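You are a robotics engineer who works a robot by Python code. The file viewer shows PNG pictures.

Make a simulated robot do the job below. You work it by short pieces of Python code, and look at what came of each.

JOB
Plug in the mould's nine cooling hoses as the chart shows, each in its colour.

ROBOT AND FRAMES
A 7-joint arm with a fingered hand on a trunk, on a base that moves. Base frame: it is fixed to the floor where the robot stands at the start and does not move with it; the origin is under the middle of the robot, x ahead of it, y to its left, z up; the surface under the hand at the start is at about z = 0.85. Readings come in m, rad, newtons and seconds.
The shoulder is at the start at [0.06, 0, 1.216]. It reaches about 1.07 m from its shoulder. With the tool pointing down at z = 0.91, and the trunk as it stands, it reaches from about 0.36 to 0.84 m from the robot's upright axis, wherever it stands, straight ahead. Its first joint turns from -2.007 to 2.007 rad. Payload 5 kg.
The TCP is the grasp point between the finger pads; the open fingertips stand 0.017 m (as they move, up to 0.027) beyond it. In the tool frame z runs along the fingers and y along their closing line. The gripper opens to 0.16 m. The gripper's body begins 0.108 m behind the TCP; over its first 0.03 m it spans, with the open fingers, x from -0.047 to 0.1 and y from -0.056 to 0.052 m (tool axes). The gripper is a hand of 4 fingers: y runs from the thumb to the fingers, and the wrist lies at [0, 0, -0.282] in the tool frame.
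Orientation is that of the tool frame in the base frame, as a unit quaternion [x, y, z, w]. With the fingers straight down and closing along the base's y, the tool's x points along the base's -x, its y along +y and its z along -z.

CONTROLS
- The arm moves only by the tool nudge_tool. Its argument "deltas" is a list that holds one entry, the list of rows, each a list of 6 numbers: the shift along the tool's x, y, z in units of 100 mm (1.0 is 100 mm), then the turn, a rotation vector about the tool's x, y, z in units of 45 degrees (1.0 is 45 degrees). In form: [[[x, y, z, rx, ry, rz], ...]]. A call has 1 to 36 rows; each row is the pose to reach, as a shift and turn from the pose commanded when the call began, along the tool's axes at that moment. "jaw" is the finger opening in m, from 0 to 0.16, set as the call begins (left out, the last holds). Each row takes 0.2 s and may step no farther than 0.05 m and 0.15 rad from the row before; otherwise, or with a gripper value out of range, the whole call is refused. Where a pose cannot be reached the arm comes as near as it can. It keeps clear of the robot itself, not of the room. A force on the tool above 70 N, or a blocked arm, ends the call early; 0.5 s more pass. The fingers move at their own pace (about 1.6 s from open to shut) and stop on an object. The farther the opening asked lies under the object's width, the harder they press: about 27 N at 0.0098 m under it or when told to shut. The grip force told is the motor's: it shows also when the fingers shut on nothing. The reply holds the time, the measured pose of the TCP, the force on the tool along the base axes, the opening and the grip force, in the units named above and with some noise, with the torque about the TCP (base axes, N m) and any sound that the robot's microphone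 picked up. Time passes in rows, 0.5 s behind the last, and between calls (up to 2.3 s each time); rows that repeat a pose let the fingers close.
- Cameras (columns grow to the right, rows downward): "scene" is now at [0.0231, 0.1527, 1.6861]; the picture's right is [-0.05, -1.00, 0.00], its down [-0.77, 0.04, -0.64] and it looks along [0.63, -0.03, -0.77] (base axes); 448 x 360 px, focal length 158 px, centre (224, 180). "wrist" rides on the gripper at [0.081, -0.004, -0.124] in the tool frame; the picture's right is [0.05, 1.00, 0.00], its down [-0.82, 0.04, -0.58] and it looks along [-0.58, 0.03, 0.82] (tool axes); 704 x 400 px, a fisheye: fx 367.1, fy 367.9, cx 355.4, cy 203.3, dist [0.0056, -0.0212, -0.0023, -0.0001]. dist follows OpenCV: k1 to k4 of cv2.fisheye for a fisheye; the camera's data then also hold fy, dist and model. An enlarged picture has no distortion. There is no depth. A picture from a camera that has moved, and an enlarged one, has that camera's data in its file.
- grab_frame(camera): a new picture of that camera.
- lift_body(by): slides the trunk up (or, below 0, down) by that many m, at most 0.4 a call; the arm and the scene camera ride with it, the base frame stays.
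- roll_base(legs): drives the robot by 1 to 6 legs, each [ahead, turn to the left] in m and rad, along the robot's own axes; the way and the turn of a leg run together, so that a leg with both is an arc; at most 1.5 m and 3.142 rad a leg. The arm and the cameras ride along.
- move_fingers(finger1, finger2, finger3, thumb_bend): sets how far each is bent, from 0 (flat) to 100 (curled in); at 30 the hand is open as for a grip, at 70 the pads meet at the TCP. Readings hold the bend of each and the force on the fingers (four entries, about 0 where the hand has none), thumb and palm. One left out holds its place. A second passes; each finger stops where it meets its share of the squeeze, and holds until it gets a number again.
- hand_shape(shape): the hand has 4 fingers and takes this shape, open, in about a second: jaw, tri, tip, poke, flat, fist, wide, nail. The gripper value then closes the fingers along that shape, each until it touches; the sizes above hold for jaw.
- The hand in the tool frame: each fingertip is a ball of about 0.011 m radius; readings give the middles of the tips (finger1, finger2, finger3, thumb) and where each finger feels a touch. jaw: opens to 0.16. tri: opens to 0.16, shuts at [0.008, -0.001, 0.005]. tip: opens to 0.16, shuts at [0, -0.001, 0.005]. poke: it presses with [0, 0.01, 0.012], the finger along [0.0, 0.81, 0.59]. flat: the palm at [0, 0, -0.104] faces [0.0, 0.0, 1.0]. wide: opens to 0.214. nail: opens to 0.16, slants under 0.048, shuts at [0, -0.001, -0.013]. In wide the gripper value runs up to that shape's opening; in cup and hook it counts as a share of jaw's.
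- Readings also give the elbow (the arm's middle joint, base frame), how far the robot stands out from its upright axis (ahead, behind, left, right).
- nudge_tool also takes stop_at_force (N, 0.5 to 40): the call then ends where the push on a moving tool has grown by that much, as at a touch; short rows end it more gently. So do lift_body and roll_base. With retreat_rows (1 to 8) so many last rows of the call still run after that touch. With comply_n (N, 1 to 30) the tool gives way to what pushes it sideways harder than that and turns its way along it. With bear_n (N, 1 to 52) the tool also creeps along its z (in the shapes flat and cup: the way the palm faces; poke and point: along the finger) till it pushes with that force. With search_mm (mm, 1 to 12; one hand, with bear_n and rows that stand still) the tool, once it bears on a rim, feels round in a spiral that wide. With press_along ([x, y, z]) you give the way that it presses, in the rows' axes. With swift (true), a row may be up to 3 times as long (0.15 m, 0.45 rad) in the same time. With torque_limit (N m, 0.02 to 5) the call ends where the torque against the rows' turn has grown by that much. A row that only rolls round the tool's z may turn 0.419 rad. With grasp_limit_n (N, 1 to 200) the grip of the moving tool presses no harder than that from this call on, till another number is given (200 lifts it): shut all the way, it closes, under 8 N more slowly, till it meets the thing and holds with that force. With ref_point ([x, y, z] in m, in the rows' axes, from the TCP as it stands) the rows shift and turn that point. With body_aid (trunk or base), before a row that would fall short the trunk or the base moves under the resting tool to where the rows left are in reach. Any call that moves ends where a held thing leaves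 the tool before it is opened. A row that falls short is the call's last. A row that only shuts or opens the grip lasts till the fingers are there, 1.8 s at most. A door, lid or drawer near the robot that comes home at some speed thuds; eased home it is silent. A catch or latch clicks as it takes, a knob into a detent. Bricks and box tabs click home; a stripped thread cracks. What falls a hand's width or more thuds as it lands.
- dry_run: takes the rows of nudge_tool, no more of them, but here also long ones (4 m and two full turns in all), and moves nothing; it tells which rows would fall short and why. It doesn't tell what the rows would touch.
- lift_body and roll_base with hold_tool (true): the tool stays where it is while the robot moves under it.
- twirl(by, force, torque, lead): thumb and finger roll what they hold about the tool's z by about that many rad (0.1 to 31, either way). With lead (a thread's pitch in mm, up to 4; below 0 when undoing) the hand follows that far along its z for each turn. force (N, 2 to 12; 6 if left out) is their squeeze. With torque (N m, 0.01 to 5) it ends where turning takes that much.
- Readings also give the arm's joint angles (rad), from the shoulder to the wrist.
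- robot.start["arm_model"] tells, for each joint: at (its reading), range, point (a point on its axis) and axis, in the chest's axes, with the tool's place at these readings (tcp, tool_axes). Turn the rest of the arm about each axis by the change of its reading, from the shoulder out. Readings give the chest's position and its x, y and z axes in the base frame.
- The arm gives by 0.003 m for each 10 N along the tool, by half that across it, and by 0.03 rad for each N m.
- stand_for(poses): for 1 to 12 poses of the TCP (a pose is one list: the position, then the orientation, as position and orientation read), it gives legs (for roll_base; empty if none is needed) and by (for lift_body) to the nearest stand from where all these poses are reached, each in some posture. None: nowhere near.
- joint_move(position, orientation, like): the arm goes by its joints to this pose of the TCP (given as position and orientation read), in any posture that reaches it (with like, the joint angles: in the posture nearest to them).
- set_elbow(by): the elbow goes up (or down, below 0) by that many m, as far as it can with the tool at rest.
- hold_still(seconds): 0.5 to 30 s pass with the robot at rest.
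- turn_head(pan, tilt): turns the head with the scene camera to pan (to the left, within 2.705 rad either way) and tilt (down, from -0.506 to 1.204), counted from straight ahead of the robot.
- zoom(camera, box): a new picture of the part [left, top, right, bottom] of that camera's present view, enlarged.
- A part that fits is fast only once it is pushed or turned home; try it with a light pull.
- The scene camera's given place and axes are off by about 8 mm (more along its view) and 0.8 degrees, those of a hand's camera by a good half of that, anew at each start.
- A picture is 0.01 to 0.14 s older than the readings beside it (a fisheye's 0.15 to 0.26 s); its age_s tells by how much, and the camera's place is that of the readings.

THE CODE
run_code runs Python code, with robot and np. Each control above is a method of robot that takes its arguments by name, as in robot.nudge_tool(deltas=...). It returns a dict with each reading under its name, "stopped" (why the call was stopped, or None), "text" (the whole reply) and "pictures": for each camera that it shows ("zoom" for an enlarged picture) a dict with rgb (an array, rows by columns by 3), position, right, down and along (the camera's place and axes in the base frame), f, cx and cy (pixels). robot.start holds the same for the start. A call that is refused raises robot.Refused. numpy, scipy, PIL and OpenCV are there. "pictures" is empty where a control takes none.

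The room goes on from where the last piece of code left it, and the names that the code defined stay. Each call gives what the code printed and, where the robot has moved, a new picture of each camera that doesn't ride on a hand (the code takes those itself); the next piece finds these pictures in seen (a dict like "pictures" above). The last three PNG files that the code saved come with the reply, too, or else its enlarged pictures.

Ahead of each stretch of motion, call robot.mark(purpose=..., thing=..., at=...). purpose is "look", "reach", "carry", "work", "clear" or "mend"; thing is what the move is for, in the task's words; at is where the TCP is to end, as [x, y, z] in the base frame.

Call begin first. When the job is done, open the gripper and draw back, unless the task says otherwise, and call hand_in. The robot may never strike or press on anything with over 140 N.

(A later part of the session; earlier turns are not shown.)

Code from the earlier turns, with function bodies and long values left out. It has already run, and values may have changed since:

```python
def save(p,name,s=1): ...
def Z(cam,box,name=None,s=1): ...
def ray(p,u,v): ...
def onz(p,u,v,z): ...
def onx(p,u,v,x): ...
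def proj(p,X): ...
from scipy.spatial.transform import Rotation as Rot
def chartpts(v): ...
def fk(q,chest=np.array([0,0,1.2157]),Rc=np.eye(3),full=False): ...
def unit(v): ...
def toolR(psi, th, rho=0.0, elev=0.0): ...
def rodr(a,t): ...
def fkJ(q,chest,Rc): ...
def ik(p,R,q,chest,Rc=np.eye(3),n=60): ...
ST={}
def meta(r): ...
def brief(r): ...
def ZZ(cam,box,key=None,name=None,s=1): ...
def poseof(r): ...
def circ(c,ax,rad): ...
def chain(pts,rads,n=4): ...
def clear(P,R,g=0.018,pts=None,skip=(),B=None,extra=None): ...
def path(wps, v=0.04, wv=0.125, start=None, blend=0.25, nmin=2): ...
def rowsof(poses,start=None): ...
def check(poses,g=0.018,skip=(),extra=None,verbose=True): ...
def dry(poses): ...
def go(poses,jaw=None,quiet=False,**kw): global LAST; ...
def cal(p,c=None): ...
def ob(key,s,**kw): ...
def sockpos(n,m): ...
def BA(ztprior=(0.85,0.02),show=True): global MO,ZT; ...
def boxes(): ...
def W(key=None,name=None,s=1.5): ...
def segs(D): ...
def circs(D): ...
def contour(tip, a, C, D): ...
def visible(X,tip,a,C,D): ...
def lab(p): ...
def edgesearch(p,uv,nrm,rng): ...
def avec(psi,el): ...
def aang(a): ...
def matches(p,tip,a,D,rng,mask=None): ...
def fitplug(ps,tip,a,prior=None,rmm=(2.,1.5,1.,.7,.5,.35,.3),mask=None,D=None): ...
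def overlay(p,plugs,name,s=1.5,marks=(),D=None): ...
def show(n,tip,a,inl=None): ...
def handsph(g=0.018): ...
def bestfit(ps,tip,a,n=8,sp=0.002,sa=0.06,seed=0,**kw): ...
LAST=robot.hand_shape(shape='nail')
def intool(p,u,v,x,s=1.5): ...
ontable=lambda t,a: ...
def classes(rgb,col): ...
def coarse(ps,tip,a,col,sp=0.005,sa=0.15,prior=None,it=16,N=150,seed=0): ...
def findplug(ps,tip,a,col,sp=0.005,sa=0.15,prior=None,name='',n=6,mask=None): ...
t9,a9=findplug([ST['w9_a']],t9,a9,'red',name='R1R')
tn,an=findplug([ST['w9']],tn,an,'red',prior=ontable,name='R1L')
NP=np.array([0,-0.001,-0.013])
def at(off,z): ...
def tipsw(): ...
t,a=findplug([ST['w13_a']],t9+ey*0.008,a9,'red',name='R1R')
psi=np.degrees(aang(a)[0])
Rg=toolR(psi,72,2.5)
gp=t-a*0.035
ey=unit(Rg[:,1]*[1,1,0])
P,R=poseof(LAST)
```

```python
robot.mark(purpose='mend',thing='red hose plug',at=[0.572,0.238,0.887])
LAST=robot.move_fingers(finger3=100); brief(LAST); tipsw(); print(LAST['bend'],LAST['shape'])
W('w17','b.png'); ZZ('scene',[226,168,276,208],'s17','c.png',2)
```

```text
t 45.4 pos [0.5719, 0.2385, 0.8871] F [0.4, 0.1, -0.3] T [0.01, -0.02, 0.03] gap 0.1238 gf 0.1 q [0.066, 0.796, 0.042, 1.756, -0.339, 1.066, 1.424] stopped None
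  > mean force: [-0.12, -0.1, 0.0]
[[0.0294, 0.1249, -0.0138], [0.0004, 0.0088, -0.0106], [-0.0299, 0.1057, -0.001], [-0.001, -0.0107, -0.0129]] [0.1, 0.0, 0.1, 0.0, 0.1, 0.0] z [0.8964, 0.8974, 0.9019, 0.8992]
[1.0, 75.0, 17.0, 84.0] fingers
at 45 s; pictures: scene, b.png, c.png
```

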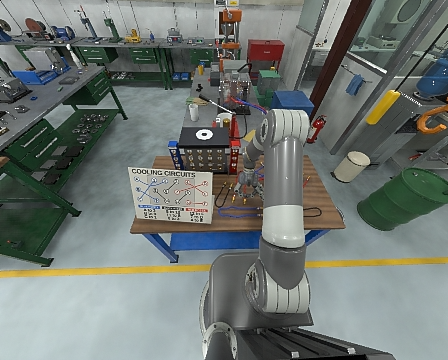

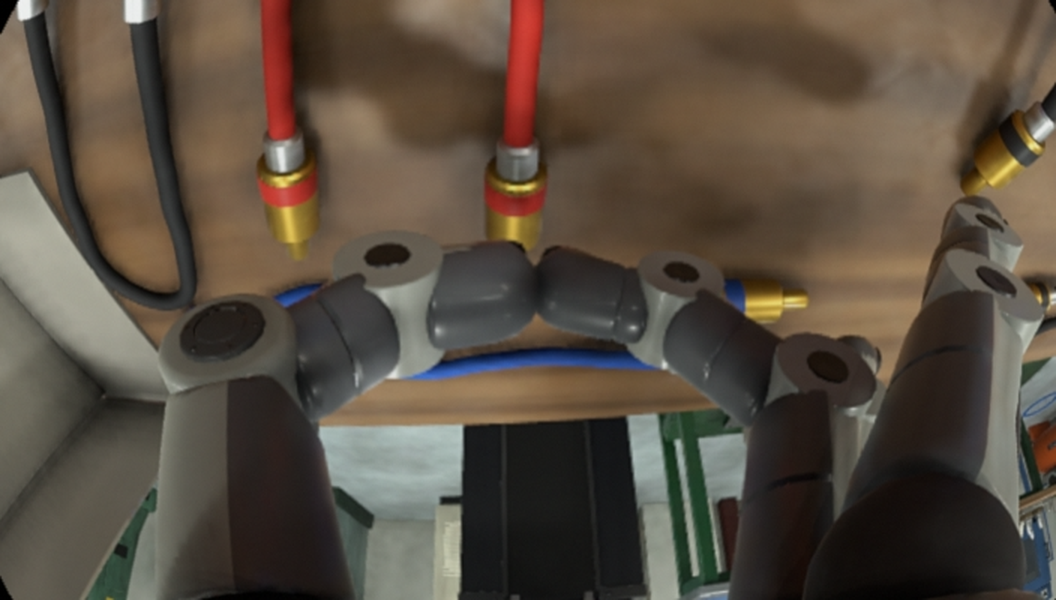

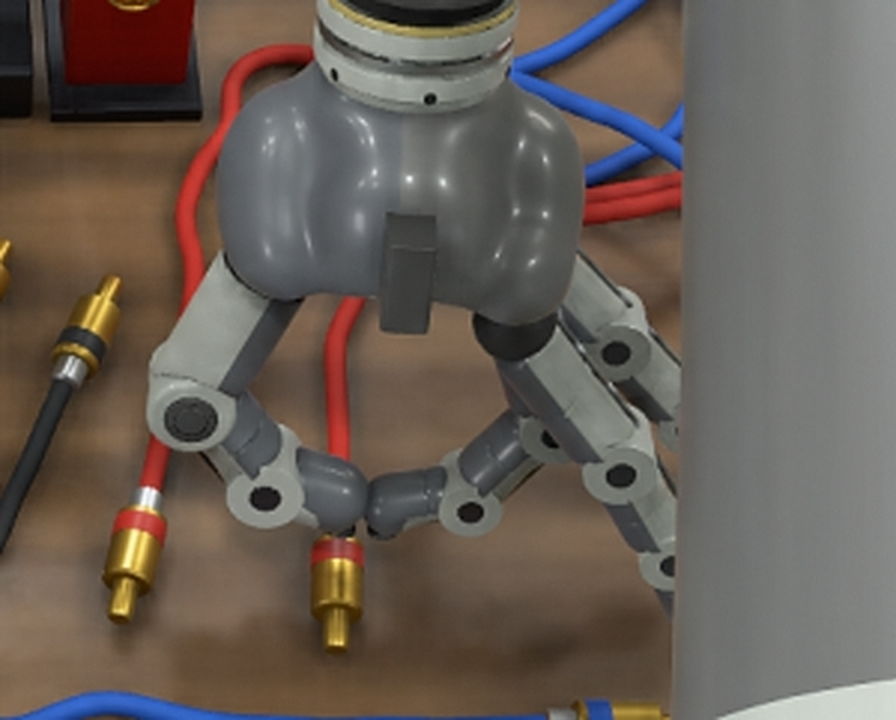

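```python
P,R=poseof(LAST)
go([(P+[0,0,z],R) for z in (0.003,0.007,0.011,0.014,0.015,0.015)],grasp_limit_n=200); tipsw(); print(LAST['bend'],LAST['shape'])
W('w18','b.png'); ZZ('scene',[226,168,276,208],'s18','c.png',2)
```

```text
t 47.1 pos [0.5707, 0.2359, 0.901] F [0.1, 0.7, -0.6] T [0.02, 0.01, 0.0] gap 0.1239 gf 0.1 q [0.065, 0.768, 0.04, 1.759, -0.346, 1.098, 1.41] stopped None
  > joints allow a turn about the tool's z of: [3.142, -4.887]
  err mm [-1.2 -2.6 -1.1] deg 0.00
[[0.0294, 0.1249, -0.0138], [0.0004, 0.0088, -0.0106], [-0.0301, 0.0303, 0.0153], [-0.001, -0.0107, -0.0129]] [0.0, 0.0, 0.1, 0.0, 0.0, 0.0] z [0.9103, 0.9113, 0.8972, 0.9131]
[1.0, 75.0, 58.0, 84.0] fingers
at 47 s; pictures: scene, b.png, c.png
```

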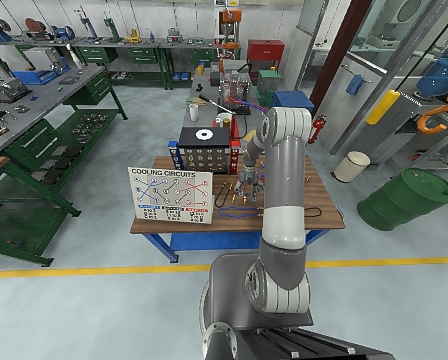

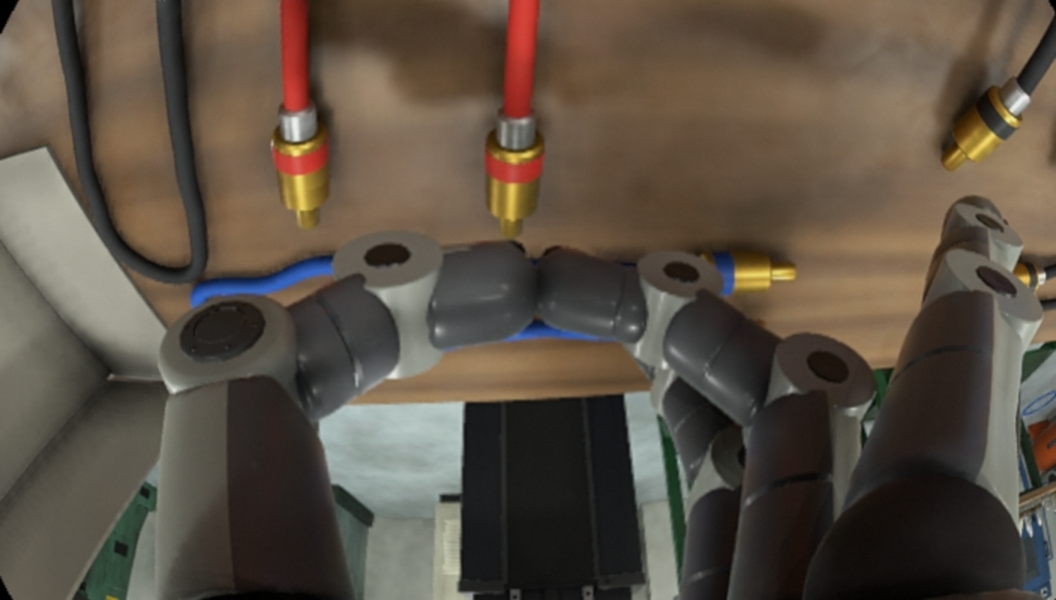

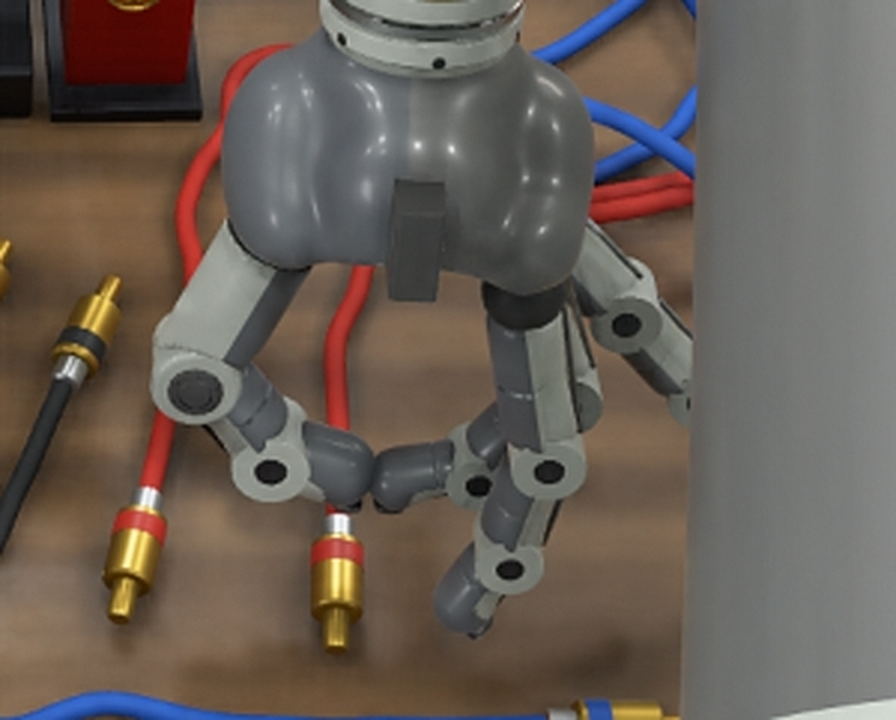

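```python
for i in range(3):
    LAST=robot.hold_still(seconds=0.6); tipsw(); print(LAST['bend'],LAST['time'])
W('w19','b.png'); ZZ('scene',[226,168,276,208],'s19','c.png',2)
```

```text
[[0.0294, 0.1249, -0.0138], [0.0002, 0.0083, -0.0091], [-0.0304, 0.002, 0.0071], [0.0, -0.0103, -0.0131]] [0.1, 0.0, 0.1, 0.0, 0.1, 0.0] z [0.9103, 0.9099, 0.9038, 0.913]
[1.0, 74.0, 72.0, 61.0] 47.7
[[0.0294, 0.1249, -0.0138], [-0.0002, 0.0088, -0.0105], [-0.0304, -0.0134, -0.0024], [0.0, -0.0103, -0.0131]] [0.1, 0.0, 0.0, 0.1, 0.0, 0.1] z [0.9103, 0.9114, 0.9122, 0.913]
[1.0, 74.0, 79.0, 61.0] 48.3
[[0.0294, 0.1249, -0.0138], [-0.0002, 0.0088, -0.0105], [-0.0301, -0.0184, -0.0109], [0.0, -0.0103, -0.0131]] [0.1, 0.1, 0.0, 0.0, 0.1, 0.0] z [0.9103, 0.9114, 0.9199, 0.913]
[1.0, 74.0, 83.0, 61.0] 48.9
at 49 s; pictures: scene, b.png, c.png
```

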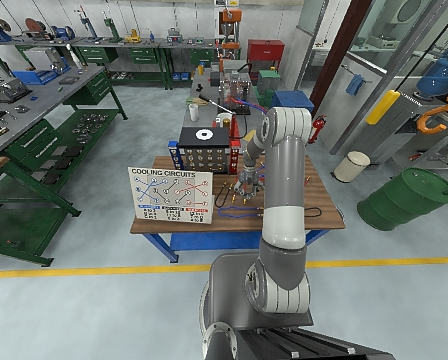

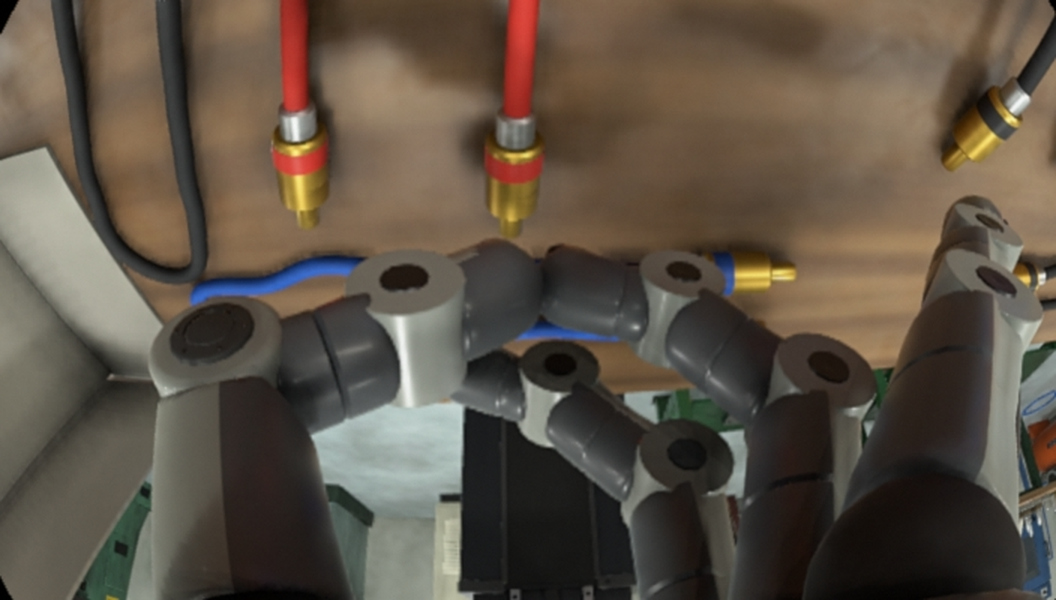

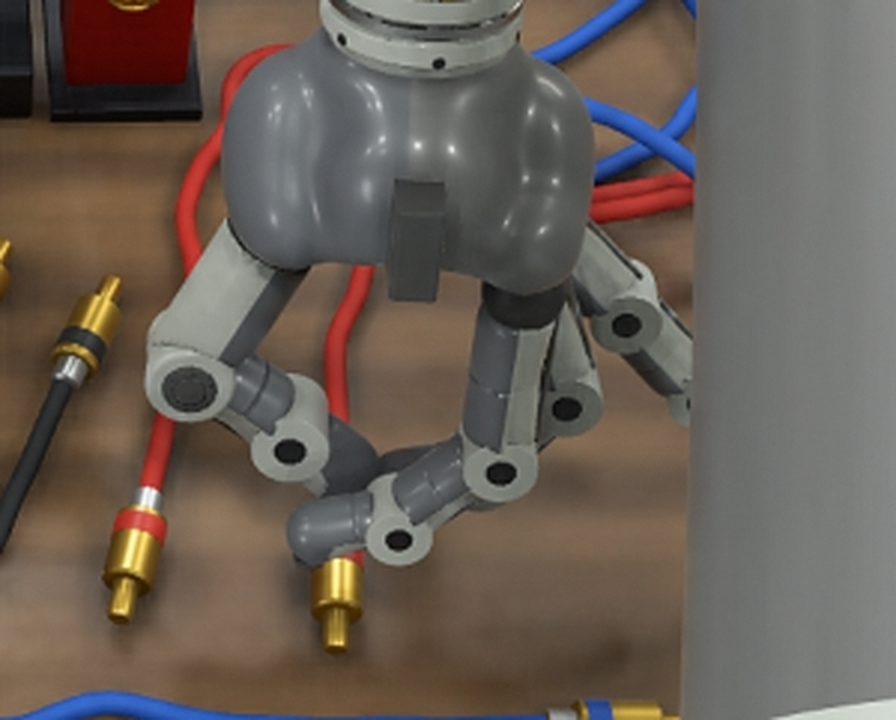

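```python
ZZ('wrist',[280,50,410,180],'w19_a')
t,a=findplug([ST['w19_a']],t+[-0.002,0,0],a,'red',name='R1R',prior=ontable)
psi=np.degrees(aang(a)[0]); Rg=toolR(psi,82,0.5); NP=np.array([0,-0.0015,-0.013]); gp=t-a*0.0485; gp[2]=0.862; G=gp-Rg@NP; ey=unit(Rg[:,1]*[1,1,0])
robot.mark(purpose='reach',thing='red hose plug',at=[float(x) for x in G])
P,R=poseof(LAST)
pp=path([(at(0,0.895),Rg)],v=0.004,wv=0.02); print(len(pp))
go(pp,jaw=0.024); tipsw(); print(LAST['bend'],LAST['shape'])
W('w20','b.png'); ZZ('scene',[226,168,276,208],'s20','c.png',2)
```

```text
R1R tip [0.5395 0.2466 0.8599] psi 172.5 el 0.0 inl (119, 674)
11
t 51.5 pos [0.5863, 0.2403, 0.8962] F [0.3, -0.1, -0.2] T [-0.02, 0.01, 0.01] gap 0.0247 gf 0.0 q [0.079, 0.698, 0.051, 1.885, -0.255, 0.813, 1.494] stopped None
  > joints allow a turn about the tool's z of: [2.967, -5.061]
  err mm [0.7 1.5 1.2] deg 0.25
[[0.0296, 0.1242, -0.0148], [-0.0007, 0.0217, -0.0113], [-0.0299, 0.1224, -0.0143], [-0.0004, -0.025, -0.0139]] [0.0, 0.1, 0.0, 0.0, 0.1, 0.0] z [0.9079, 0.9077, 0.9156, 0.9098]
[2.0, 70.0, 2.0, 54.0] nail
at 52 s; pictures: scene, b.png, c.png
```

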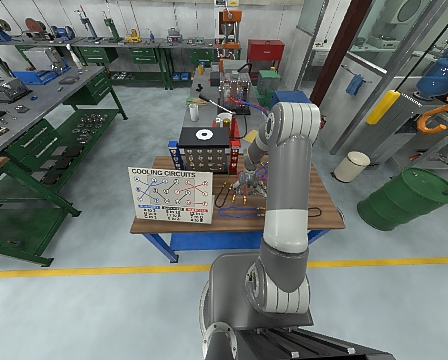

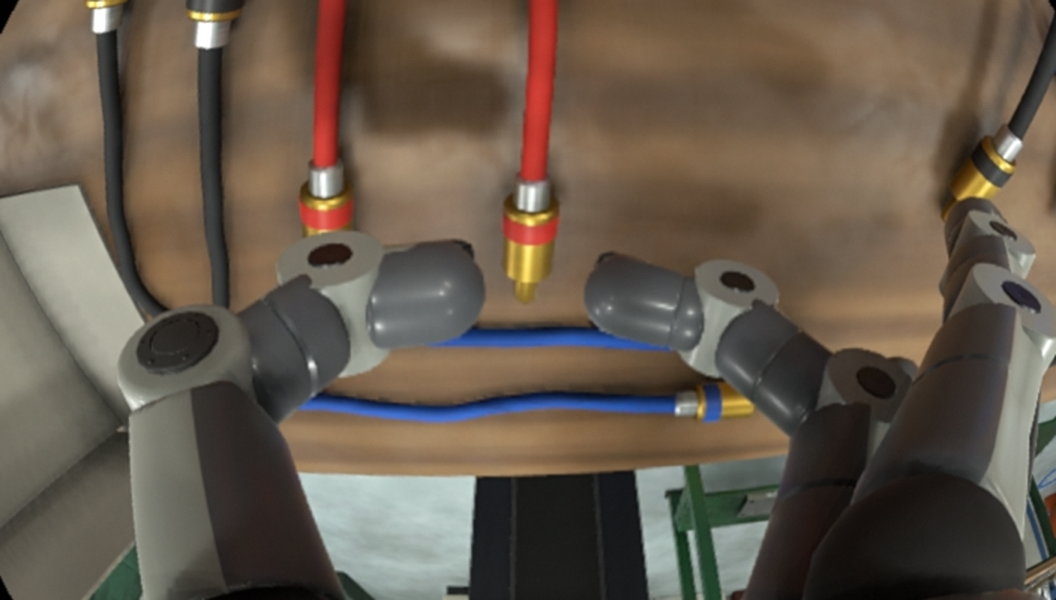

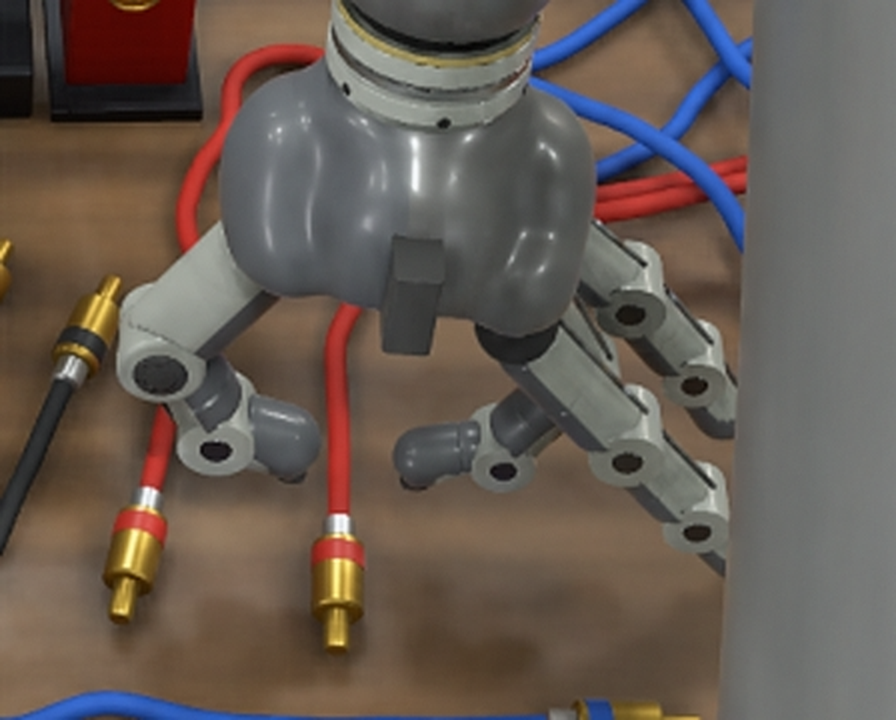

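```python
CMD=None
def startpose():
    P,R=poseof(LAST)
    if CMD is None: return P,R
    k=0.35; return CMD[0]+k*(P-CMD[0]), CMD[1]@Rot.from_rotvec(k*Rot.from_matrix(CMD[1].T@R).as_rotvec()).as_matrix()
def go(poses,jaw=None,quiet=False,exact=False,**kw):
    global LAST,CMD
    st=CMD if (exact and CMD is not None) else startpose()
    for i in range(0,len(poses),36):
        a=dict(deltas=[rowsof(poses[i:i+36],st)],**kw)
        if jaw is not None and i==0: a['jaw']=float(jaw)
        r=robot.nudge_tool(**a); LAST=r; st=poses[min(i+35,len(poses)-1)]
        if r['stopped']: break
    CMD=None if (r['stopped'] or 'bear_n' in kw or 'comply_n' in kw) else (np.array(poses[-1][0]),poses[-1][1])
    if not quiet: brief(r); P,R=poseof(r); print('  err mm',np.round((P-poses[-1][0])*1000,1),'deg %.2f'%np.degrees(Rot.from_matrix(R.T@poses[-1][1]).magnitude()))
    return r
CMD=(at(0,0.895),Rg)
go([(at(0,z),Rg) for z in (0.888,0.876,0.864,0.857,0.854)]); 
go([(at(0,0.854-0.002*i),Rg) for i in range(1,6)],stop_at_force=4); tipsw()
ZZ('wrist',[290,120,420,250],'w21_a')
t,a=findplug([ST['w21_a']],t,a,'red',name='R1R',sp=0.002,sa=0.05); P,R=poseof(LAST); pc=P+R@NP; print('pinch at s',(t-pc)@a,'offset',R.T@(t-a*((t-pc)@a)-pc))
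overlay(ST['w21_a'],[(t,a)],'a.png')
```

```text
t 52.9 pos [0.5847, 0.24, 0.8549] F [0.0, 0.7, 0.5] T [0.03, -0.01, 0.02] gap 0.0247 gf 0.0 q [0.072, 0.785, 0.04, 1.869, -0.229, 0.731, 1.52] stopped None
  > joints allow a turn about the tool's z of: [2.967, -5.061]
  err mm [-0.9  1.2  0.9] deg 0.26
t 54.5 pos [0.5878, 0.2388, 0.8495] F [-0.2, 0.7, 3.1] T [0.0, -0.03, 0.01] gap 0.024 gf 0.2 q [0.07, 0.799, 0.038, 1.862, -0.223, 0.721, 1.522] stopped stopped in row 5: the force on the tool changed by as much as was asked; the commanded pose now lies on the row's line, as far along as the tool got
  > touch: [-, [0.0056, 0.0153, -0.0008], -, [0.0077, -0.016, -0.002]]
  > joints allow a turn about the tool's z of: [2.967, -5.061]
  > stopped in row 5: the force on the tool changed by as much as was asked; the commanded pose now lies on the row's line, as far along as the tool got
  err mm [ 2.2 -0.   5.5] deg 0.36
[[0.0296, 0.1242, -0.0148], [-0.0007, 0.0217, -0.0113], [-0.0299, 0.1224, -0.0143], [-0.0003, -0.0252, -0.0152]] [0.1, 0.5, 0.1, 0.0, 2.6, 0.1] z [0.8612, 0.861, 0.869, 0.8643]
R1R tip [0.5391 0.2467 0.8603] psi 172.6 el 0.4 inl (88, 454)
pinch at s 0.05115247807355557 offset [0.0003 0.     0.0024]
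at 55 s; pictures: scene, a.png
```

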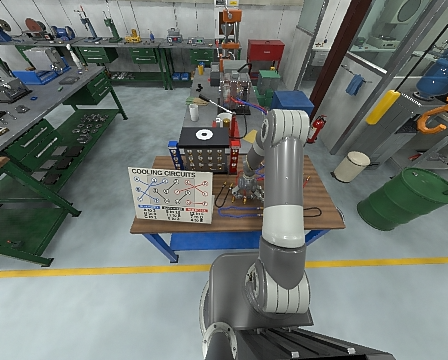

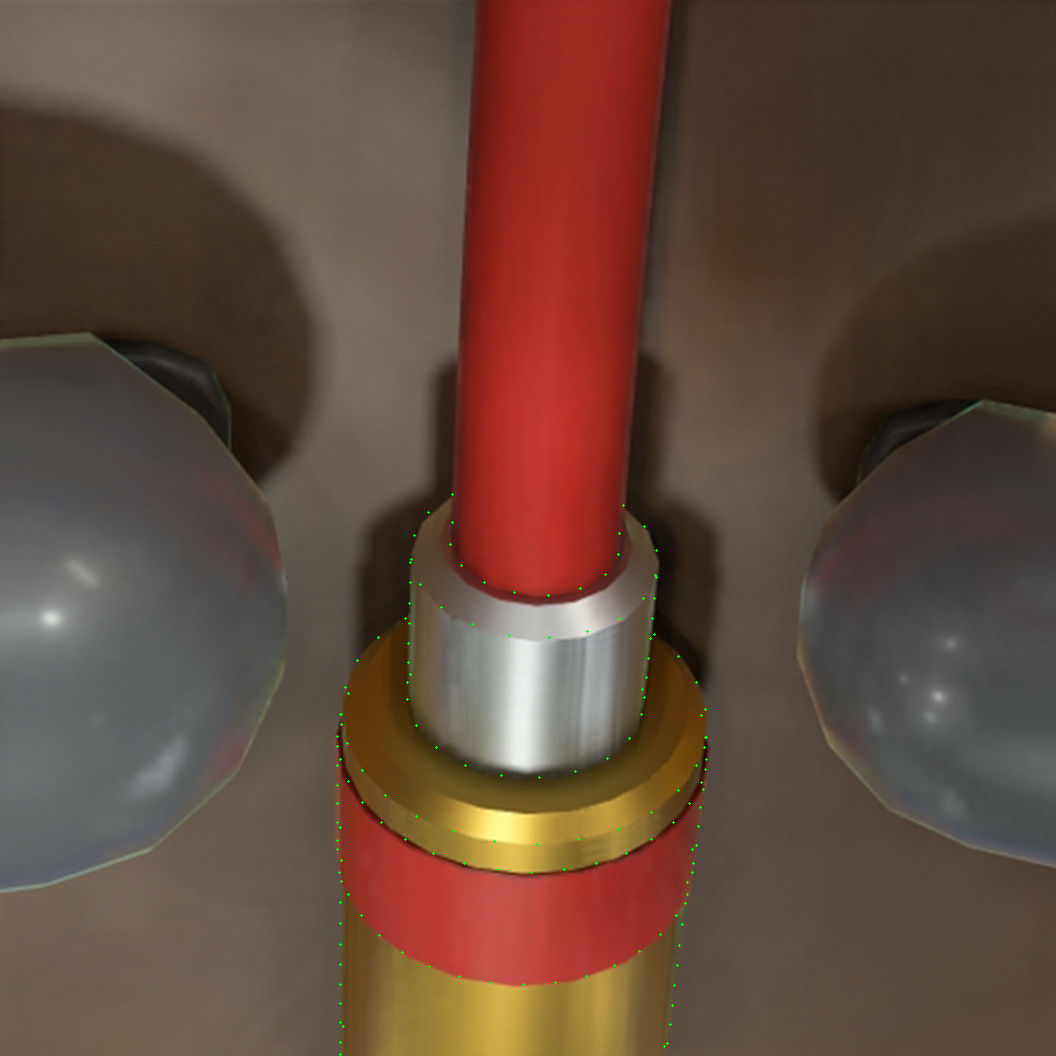

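```python
P,R=poseof(LAST)
go([(P+a*0.0025,R)]*3,jaw=0.005); tipsw()
ZZ('wrist',[290,130,420,260],'w22_a','a.png',1.5)
```

```text
t 55.6 pos [0.5826, 0.2392, 0.8482] F [0.2, -0.5, 1.3] T [-0.22, -0.03, -0.03] gap 0.0097 gf 16.0 q [0.07, 0.796, 0.037, 1.874, -0.222, 0.712, 1.525] stopped None
  > mean force: [0.15, 0.37, 1.73]
  > touch: [[0.0316, 0.1239, -0.005], [-0.0026, 0.0032, -0.0102], -, [-0.001, -0.0078, -0.0118]]
  > joints allow a turn about the tool's z of: [2.967, -5.061]
  err mm [-2.7  0.1 -1.3] deg 0.16
[[0.0296, 0.1244, -0.0141], [-0.0001, 0.0112, -0.0133], [-0.0302, 0.1192, -0.0101], [-0.0001, -0.0184, -0.016]] [1.7, 10.0, 0.0, 0.1, 9.7, 0.1] z [0.8592, 0.8615, 0.8637, 0.8639]
at 56 s; pictures: scene, a.png
```

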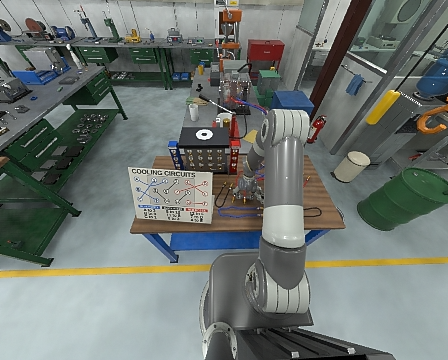

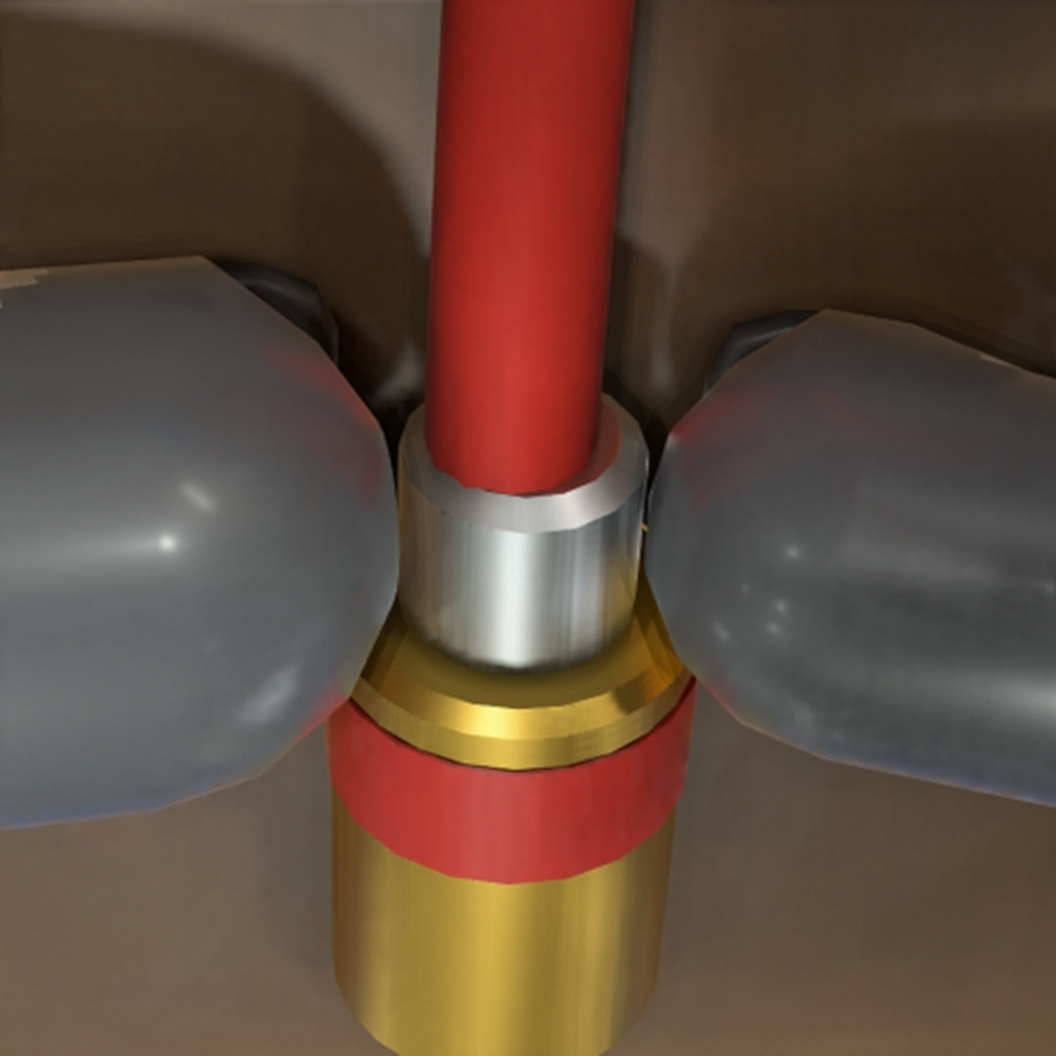

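```python
robot.mark(purpose='carry',thing='red hose plug',at=[0.583,0.239,0.9])
P,R=poseof(LAST)
r=go([(P+[0,0,z],R) for z in (0.003,0.009,0.017,0.026,0.035,0.044,0.05)]); tipsw()
W('w23','b.png'); ZZ('wrist',[280,130,430,290],'w23_a','a.png',1.5); ZZ('scene',[215,150,290,210],'s23','c.png',2)
```

```text
t 57.7 pos [0.5805, 0.2398, 0.8969] F [0.0, 0.3, -0.1] T [0.0, 0.02, 0.02] gap 0.0055 gf 0.0 q [0.066, 0.689, 0.033, 1.901, -0.234, 0.805, 1.489] stopped stopped in row 7: the held thing left the tool; the commanded pose is now the measured one
  > joints allow a turn about the tool's z of: [2.967, -5.061]
  > stopped in row 7: the held thing left the tool; the commanded pose is now the measured one
  err mm [-2.1  0.6 -1.3] deg 0.16
[[0.0296, 0.1244, -0.0141], [0.0007, 0.0127, -0.0121], [-0.0297, 0.1245, -0.0135], [0.0004, -0.0147, -0.0139]] [0.1, 0.1, 0.0, 0.0, 0.0, 0.0] z [0.9079, 0.9089, 0.9156, 0.9105]
at 58 s; pictures: scene, b.png, a.png, c.png
```

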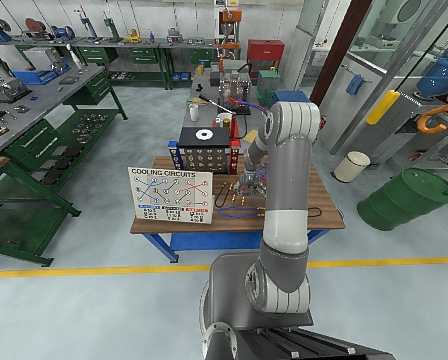

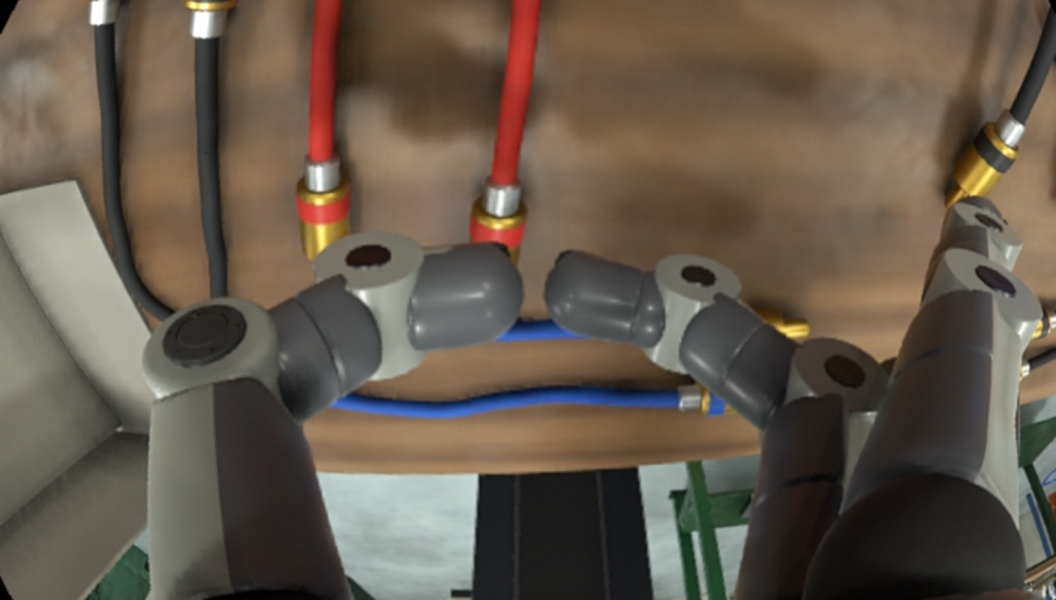

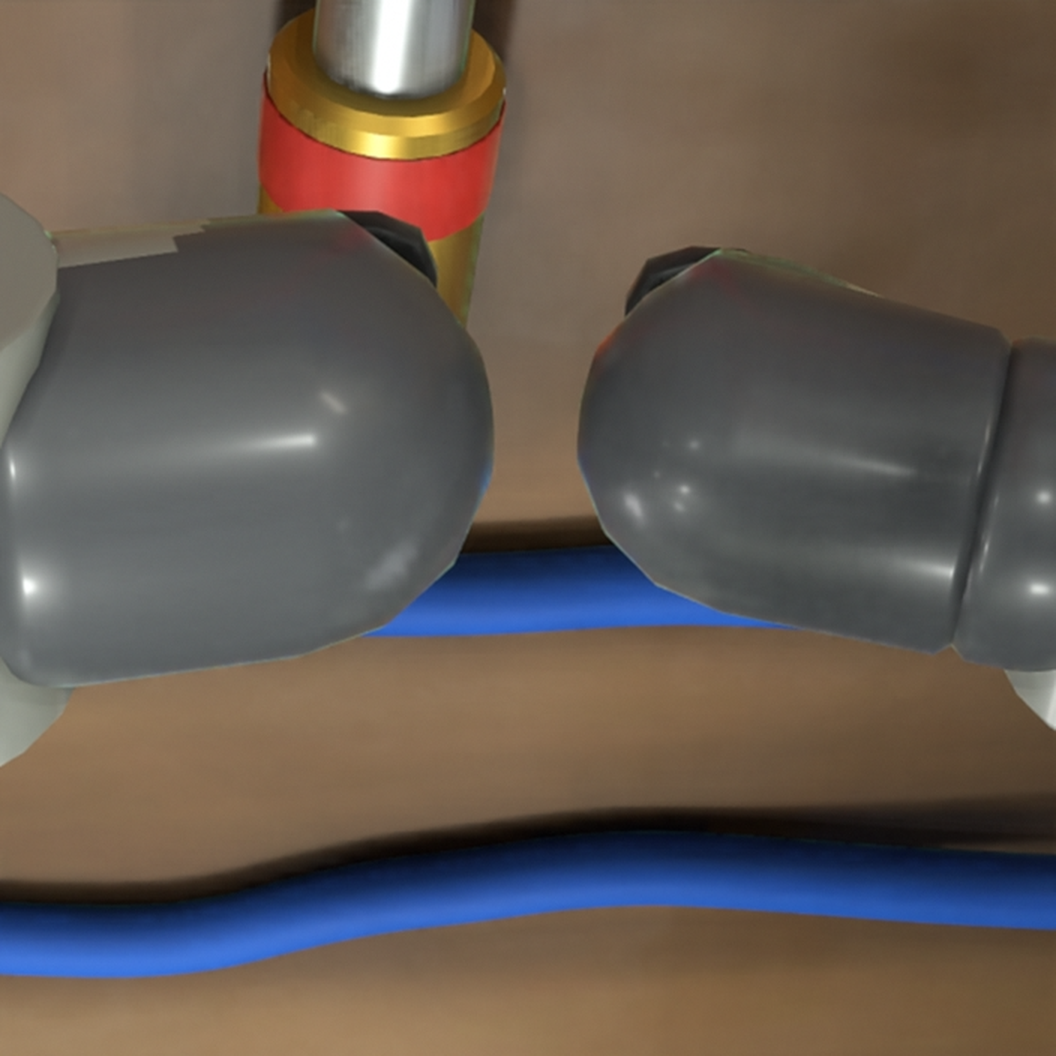

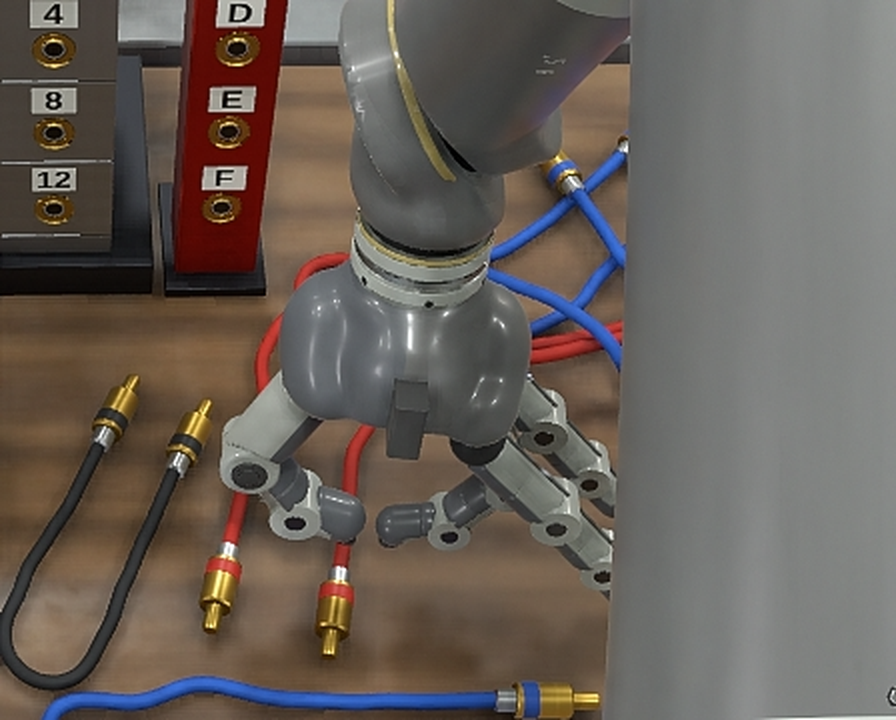

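```python
robot.mark(purpose='mend',thing='red hose',at=[0.589,0.247,0.85])
W('w24'); ZZ('wrist',[270,70,400,200],'w24_a')
t,a=findplug([ST['w24_a']],t+a*0.01+[0,0.008,0],a,'red',name='R1R',prior=ontable)
overlay(ST['w24_a'],[(t,a)],'b.png')
psi=np.degrees(aang(a)[0]); Rg=toolR(psi,84,0.8); gp=t-a*0.0595; gp[2]=0.862; G=gp-Rg@NP; ey=unit(Rg[:,1]*[1,1,0])
tn,an=findplug([ST['w24']],tn+[0.003,0.03,0],avec(np.radians(163),0),'red',prior=ontable,name='R1L'); print('neighbour',(tn-an*0.055-gp)@ey)
```

```text
R1R tip [0.5353 0.2611 0.8597] psi 167.1 el 0.2 inl (85, 348)
R1L tip [0.5521 0.3218 0.8587] psi 163.4 el -0.1 inl (92, 471)
neighbour -0.059489330140941814
at 58 s; pictures: b.png
```

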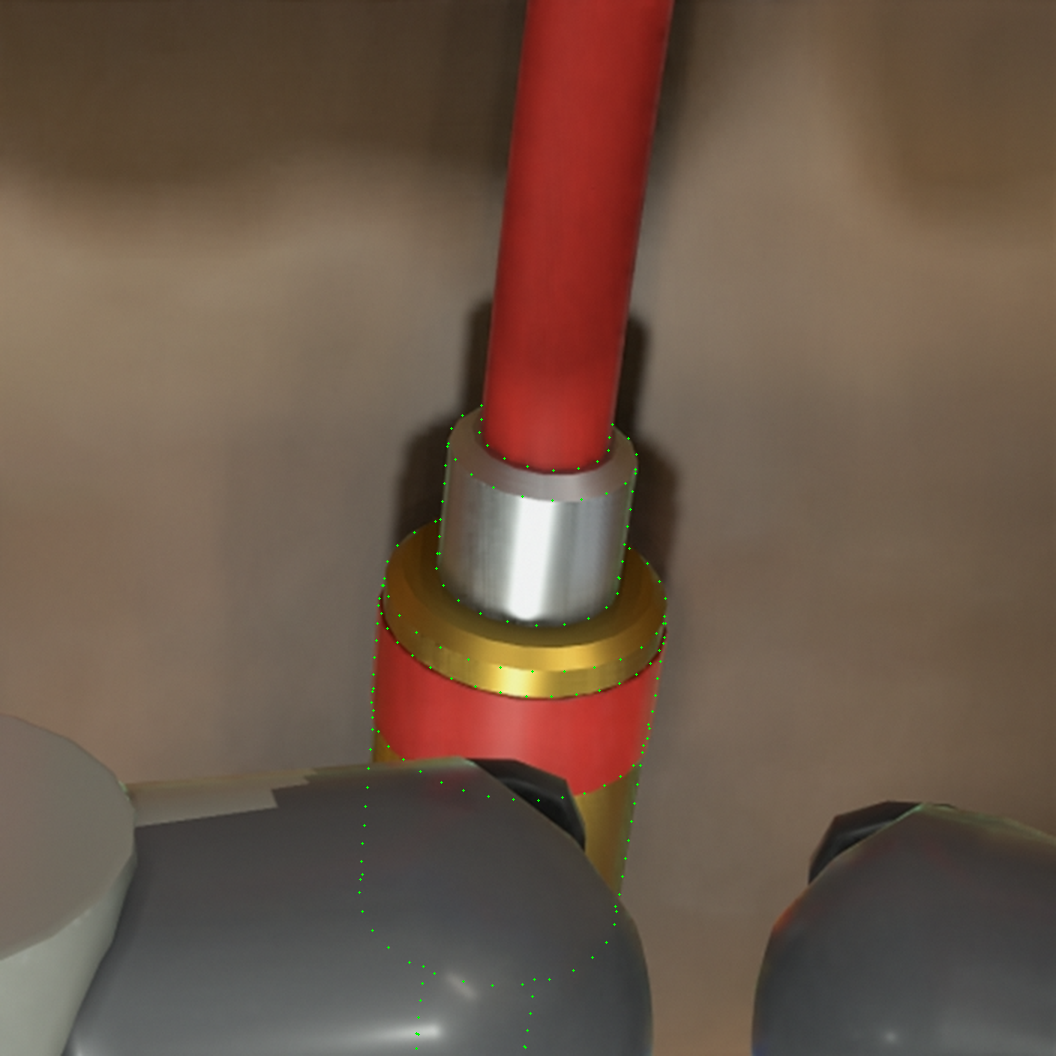

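```python
go(path([(at(0.002,0.875),Rg),(at(0.001,0.856),Rg),(at(0,0.8485),Rg)],v=0.012,wv=0.04),jaw=0.017); tipsw()
go([(at(0,0.848),Rg)]*2,jaw=0.0); tipsw()
ZZ('wrist',[280,130,430,290],'w25_a','a.png',1.5)
P,R=poseof(LAST)
go([(P+[0,0,z],R) for z in (0.004,0.009,0.012,0.012,0.012)]); tipsw()
ZZ('wrist',[280,130,430,290],'w26_a','b.png',1.5); ZZ('scene',[226,168,276,208],'s26','c.png',2)
```

```text
t 59.5 pos [0.592, 0.2452, 0.8482] F [0.0, -0.5, 0.8] T [0.03, 0.0, 0.03] gap 0.0165 gf 0.0 q [0.035, 0.791, 0.01, 1.878, -0.168, 0.67, 1.6] stopped None
  > touch: [-, -, -, [0.0078, -0.0125, -0.0024]]
  > joints allow a turn about the tool's z of: [2.793, -5.236]
  err mm [ 0.4 -1.2 -0.3] deg 0.12
[[0.0296, 0.1244, -0.0141], [-0.0001, 0.019, -0.0118], [-0.0297, 0.1245, -0.0135], [0.0001, -0.0205, -0.0133]] [0.1, 0.2, 0.0, 0.0, 0.6, 0.0] z [0.8606, 0.8602, 0.8662, 0.8612]
t 60.4 pos [0.5932, 0.2463, 0.8494] F [-0.2, 0.8, 6.1] T [0.01, -0.05, -0.01] gap 0.0022 gf 18.4 q [0.035, 0.787, 0.01, 1.88, -0.166, 0.67, 1.6] stopped None
  > touch: [-, [0.0066, 0.0046, 0.0002], -, [0.0078, -0.0067, -0.0014]]
  > joints allow a turn about the tool's z of: [2.793, -5.236]
  err mm [ 1.6 -0.1  1.4] deg 0.32
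[[0.0296, 0.1244, -0.0141], [0.0001, 0.0121, -0.01], [-0.0297, 0.1245, -0.0135], [-0.0002, -0.0154, -0.0132]] [0.0, 2.1, 0.0, 0.0, 3.2, 0.0] z [0.8616, 0.8595, 0.867, 0.8624]
t 62.2 pos [0.5928, 0.2475, 0.8611] F [0.7, -1.1, 2.2] T [-0.29, 0.0, -0.02] gap 0.0 gf 19.1 q [0.023, 0.764, 0.002, 1.881, -0.175, 0.695, 1.6] stopped None
  > mean force: [-0.2, -1.08, 1.03]
  > touch: [[0.0306, 0.1023, 0.0097], -, -, -]
  > joints allow a turn about the tool's z of: [2.793, -5.236]
  err mm [-0.4  1.2 -0.3] deg 0.47
[[0.0305, 0.1018, 0.0004], [-0.0008, 0.0094, -0.0108], [-0.0301, 0.0939, 0.005], [-0.0005, -0.0134, -0.0141]] [2.5, 0.3, 0.1, 0.0, 0.1, 0.0] z [0.8594, 0.8721, 0.8608, 0.8749]
at 63 s; pictures: scene, a.png, b.png, c.png
```

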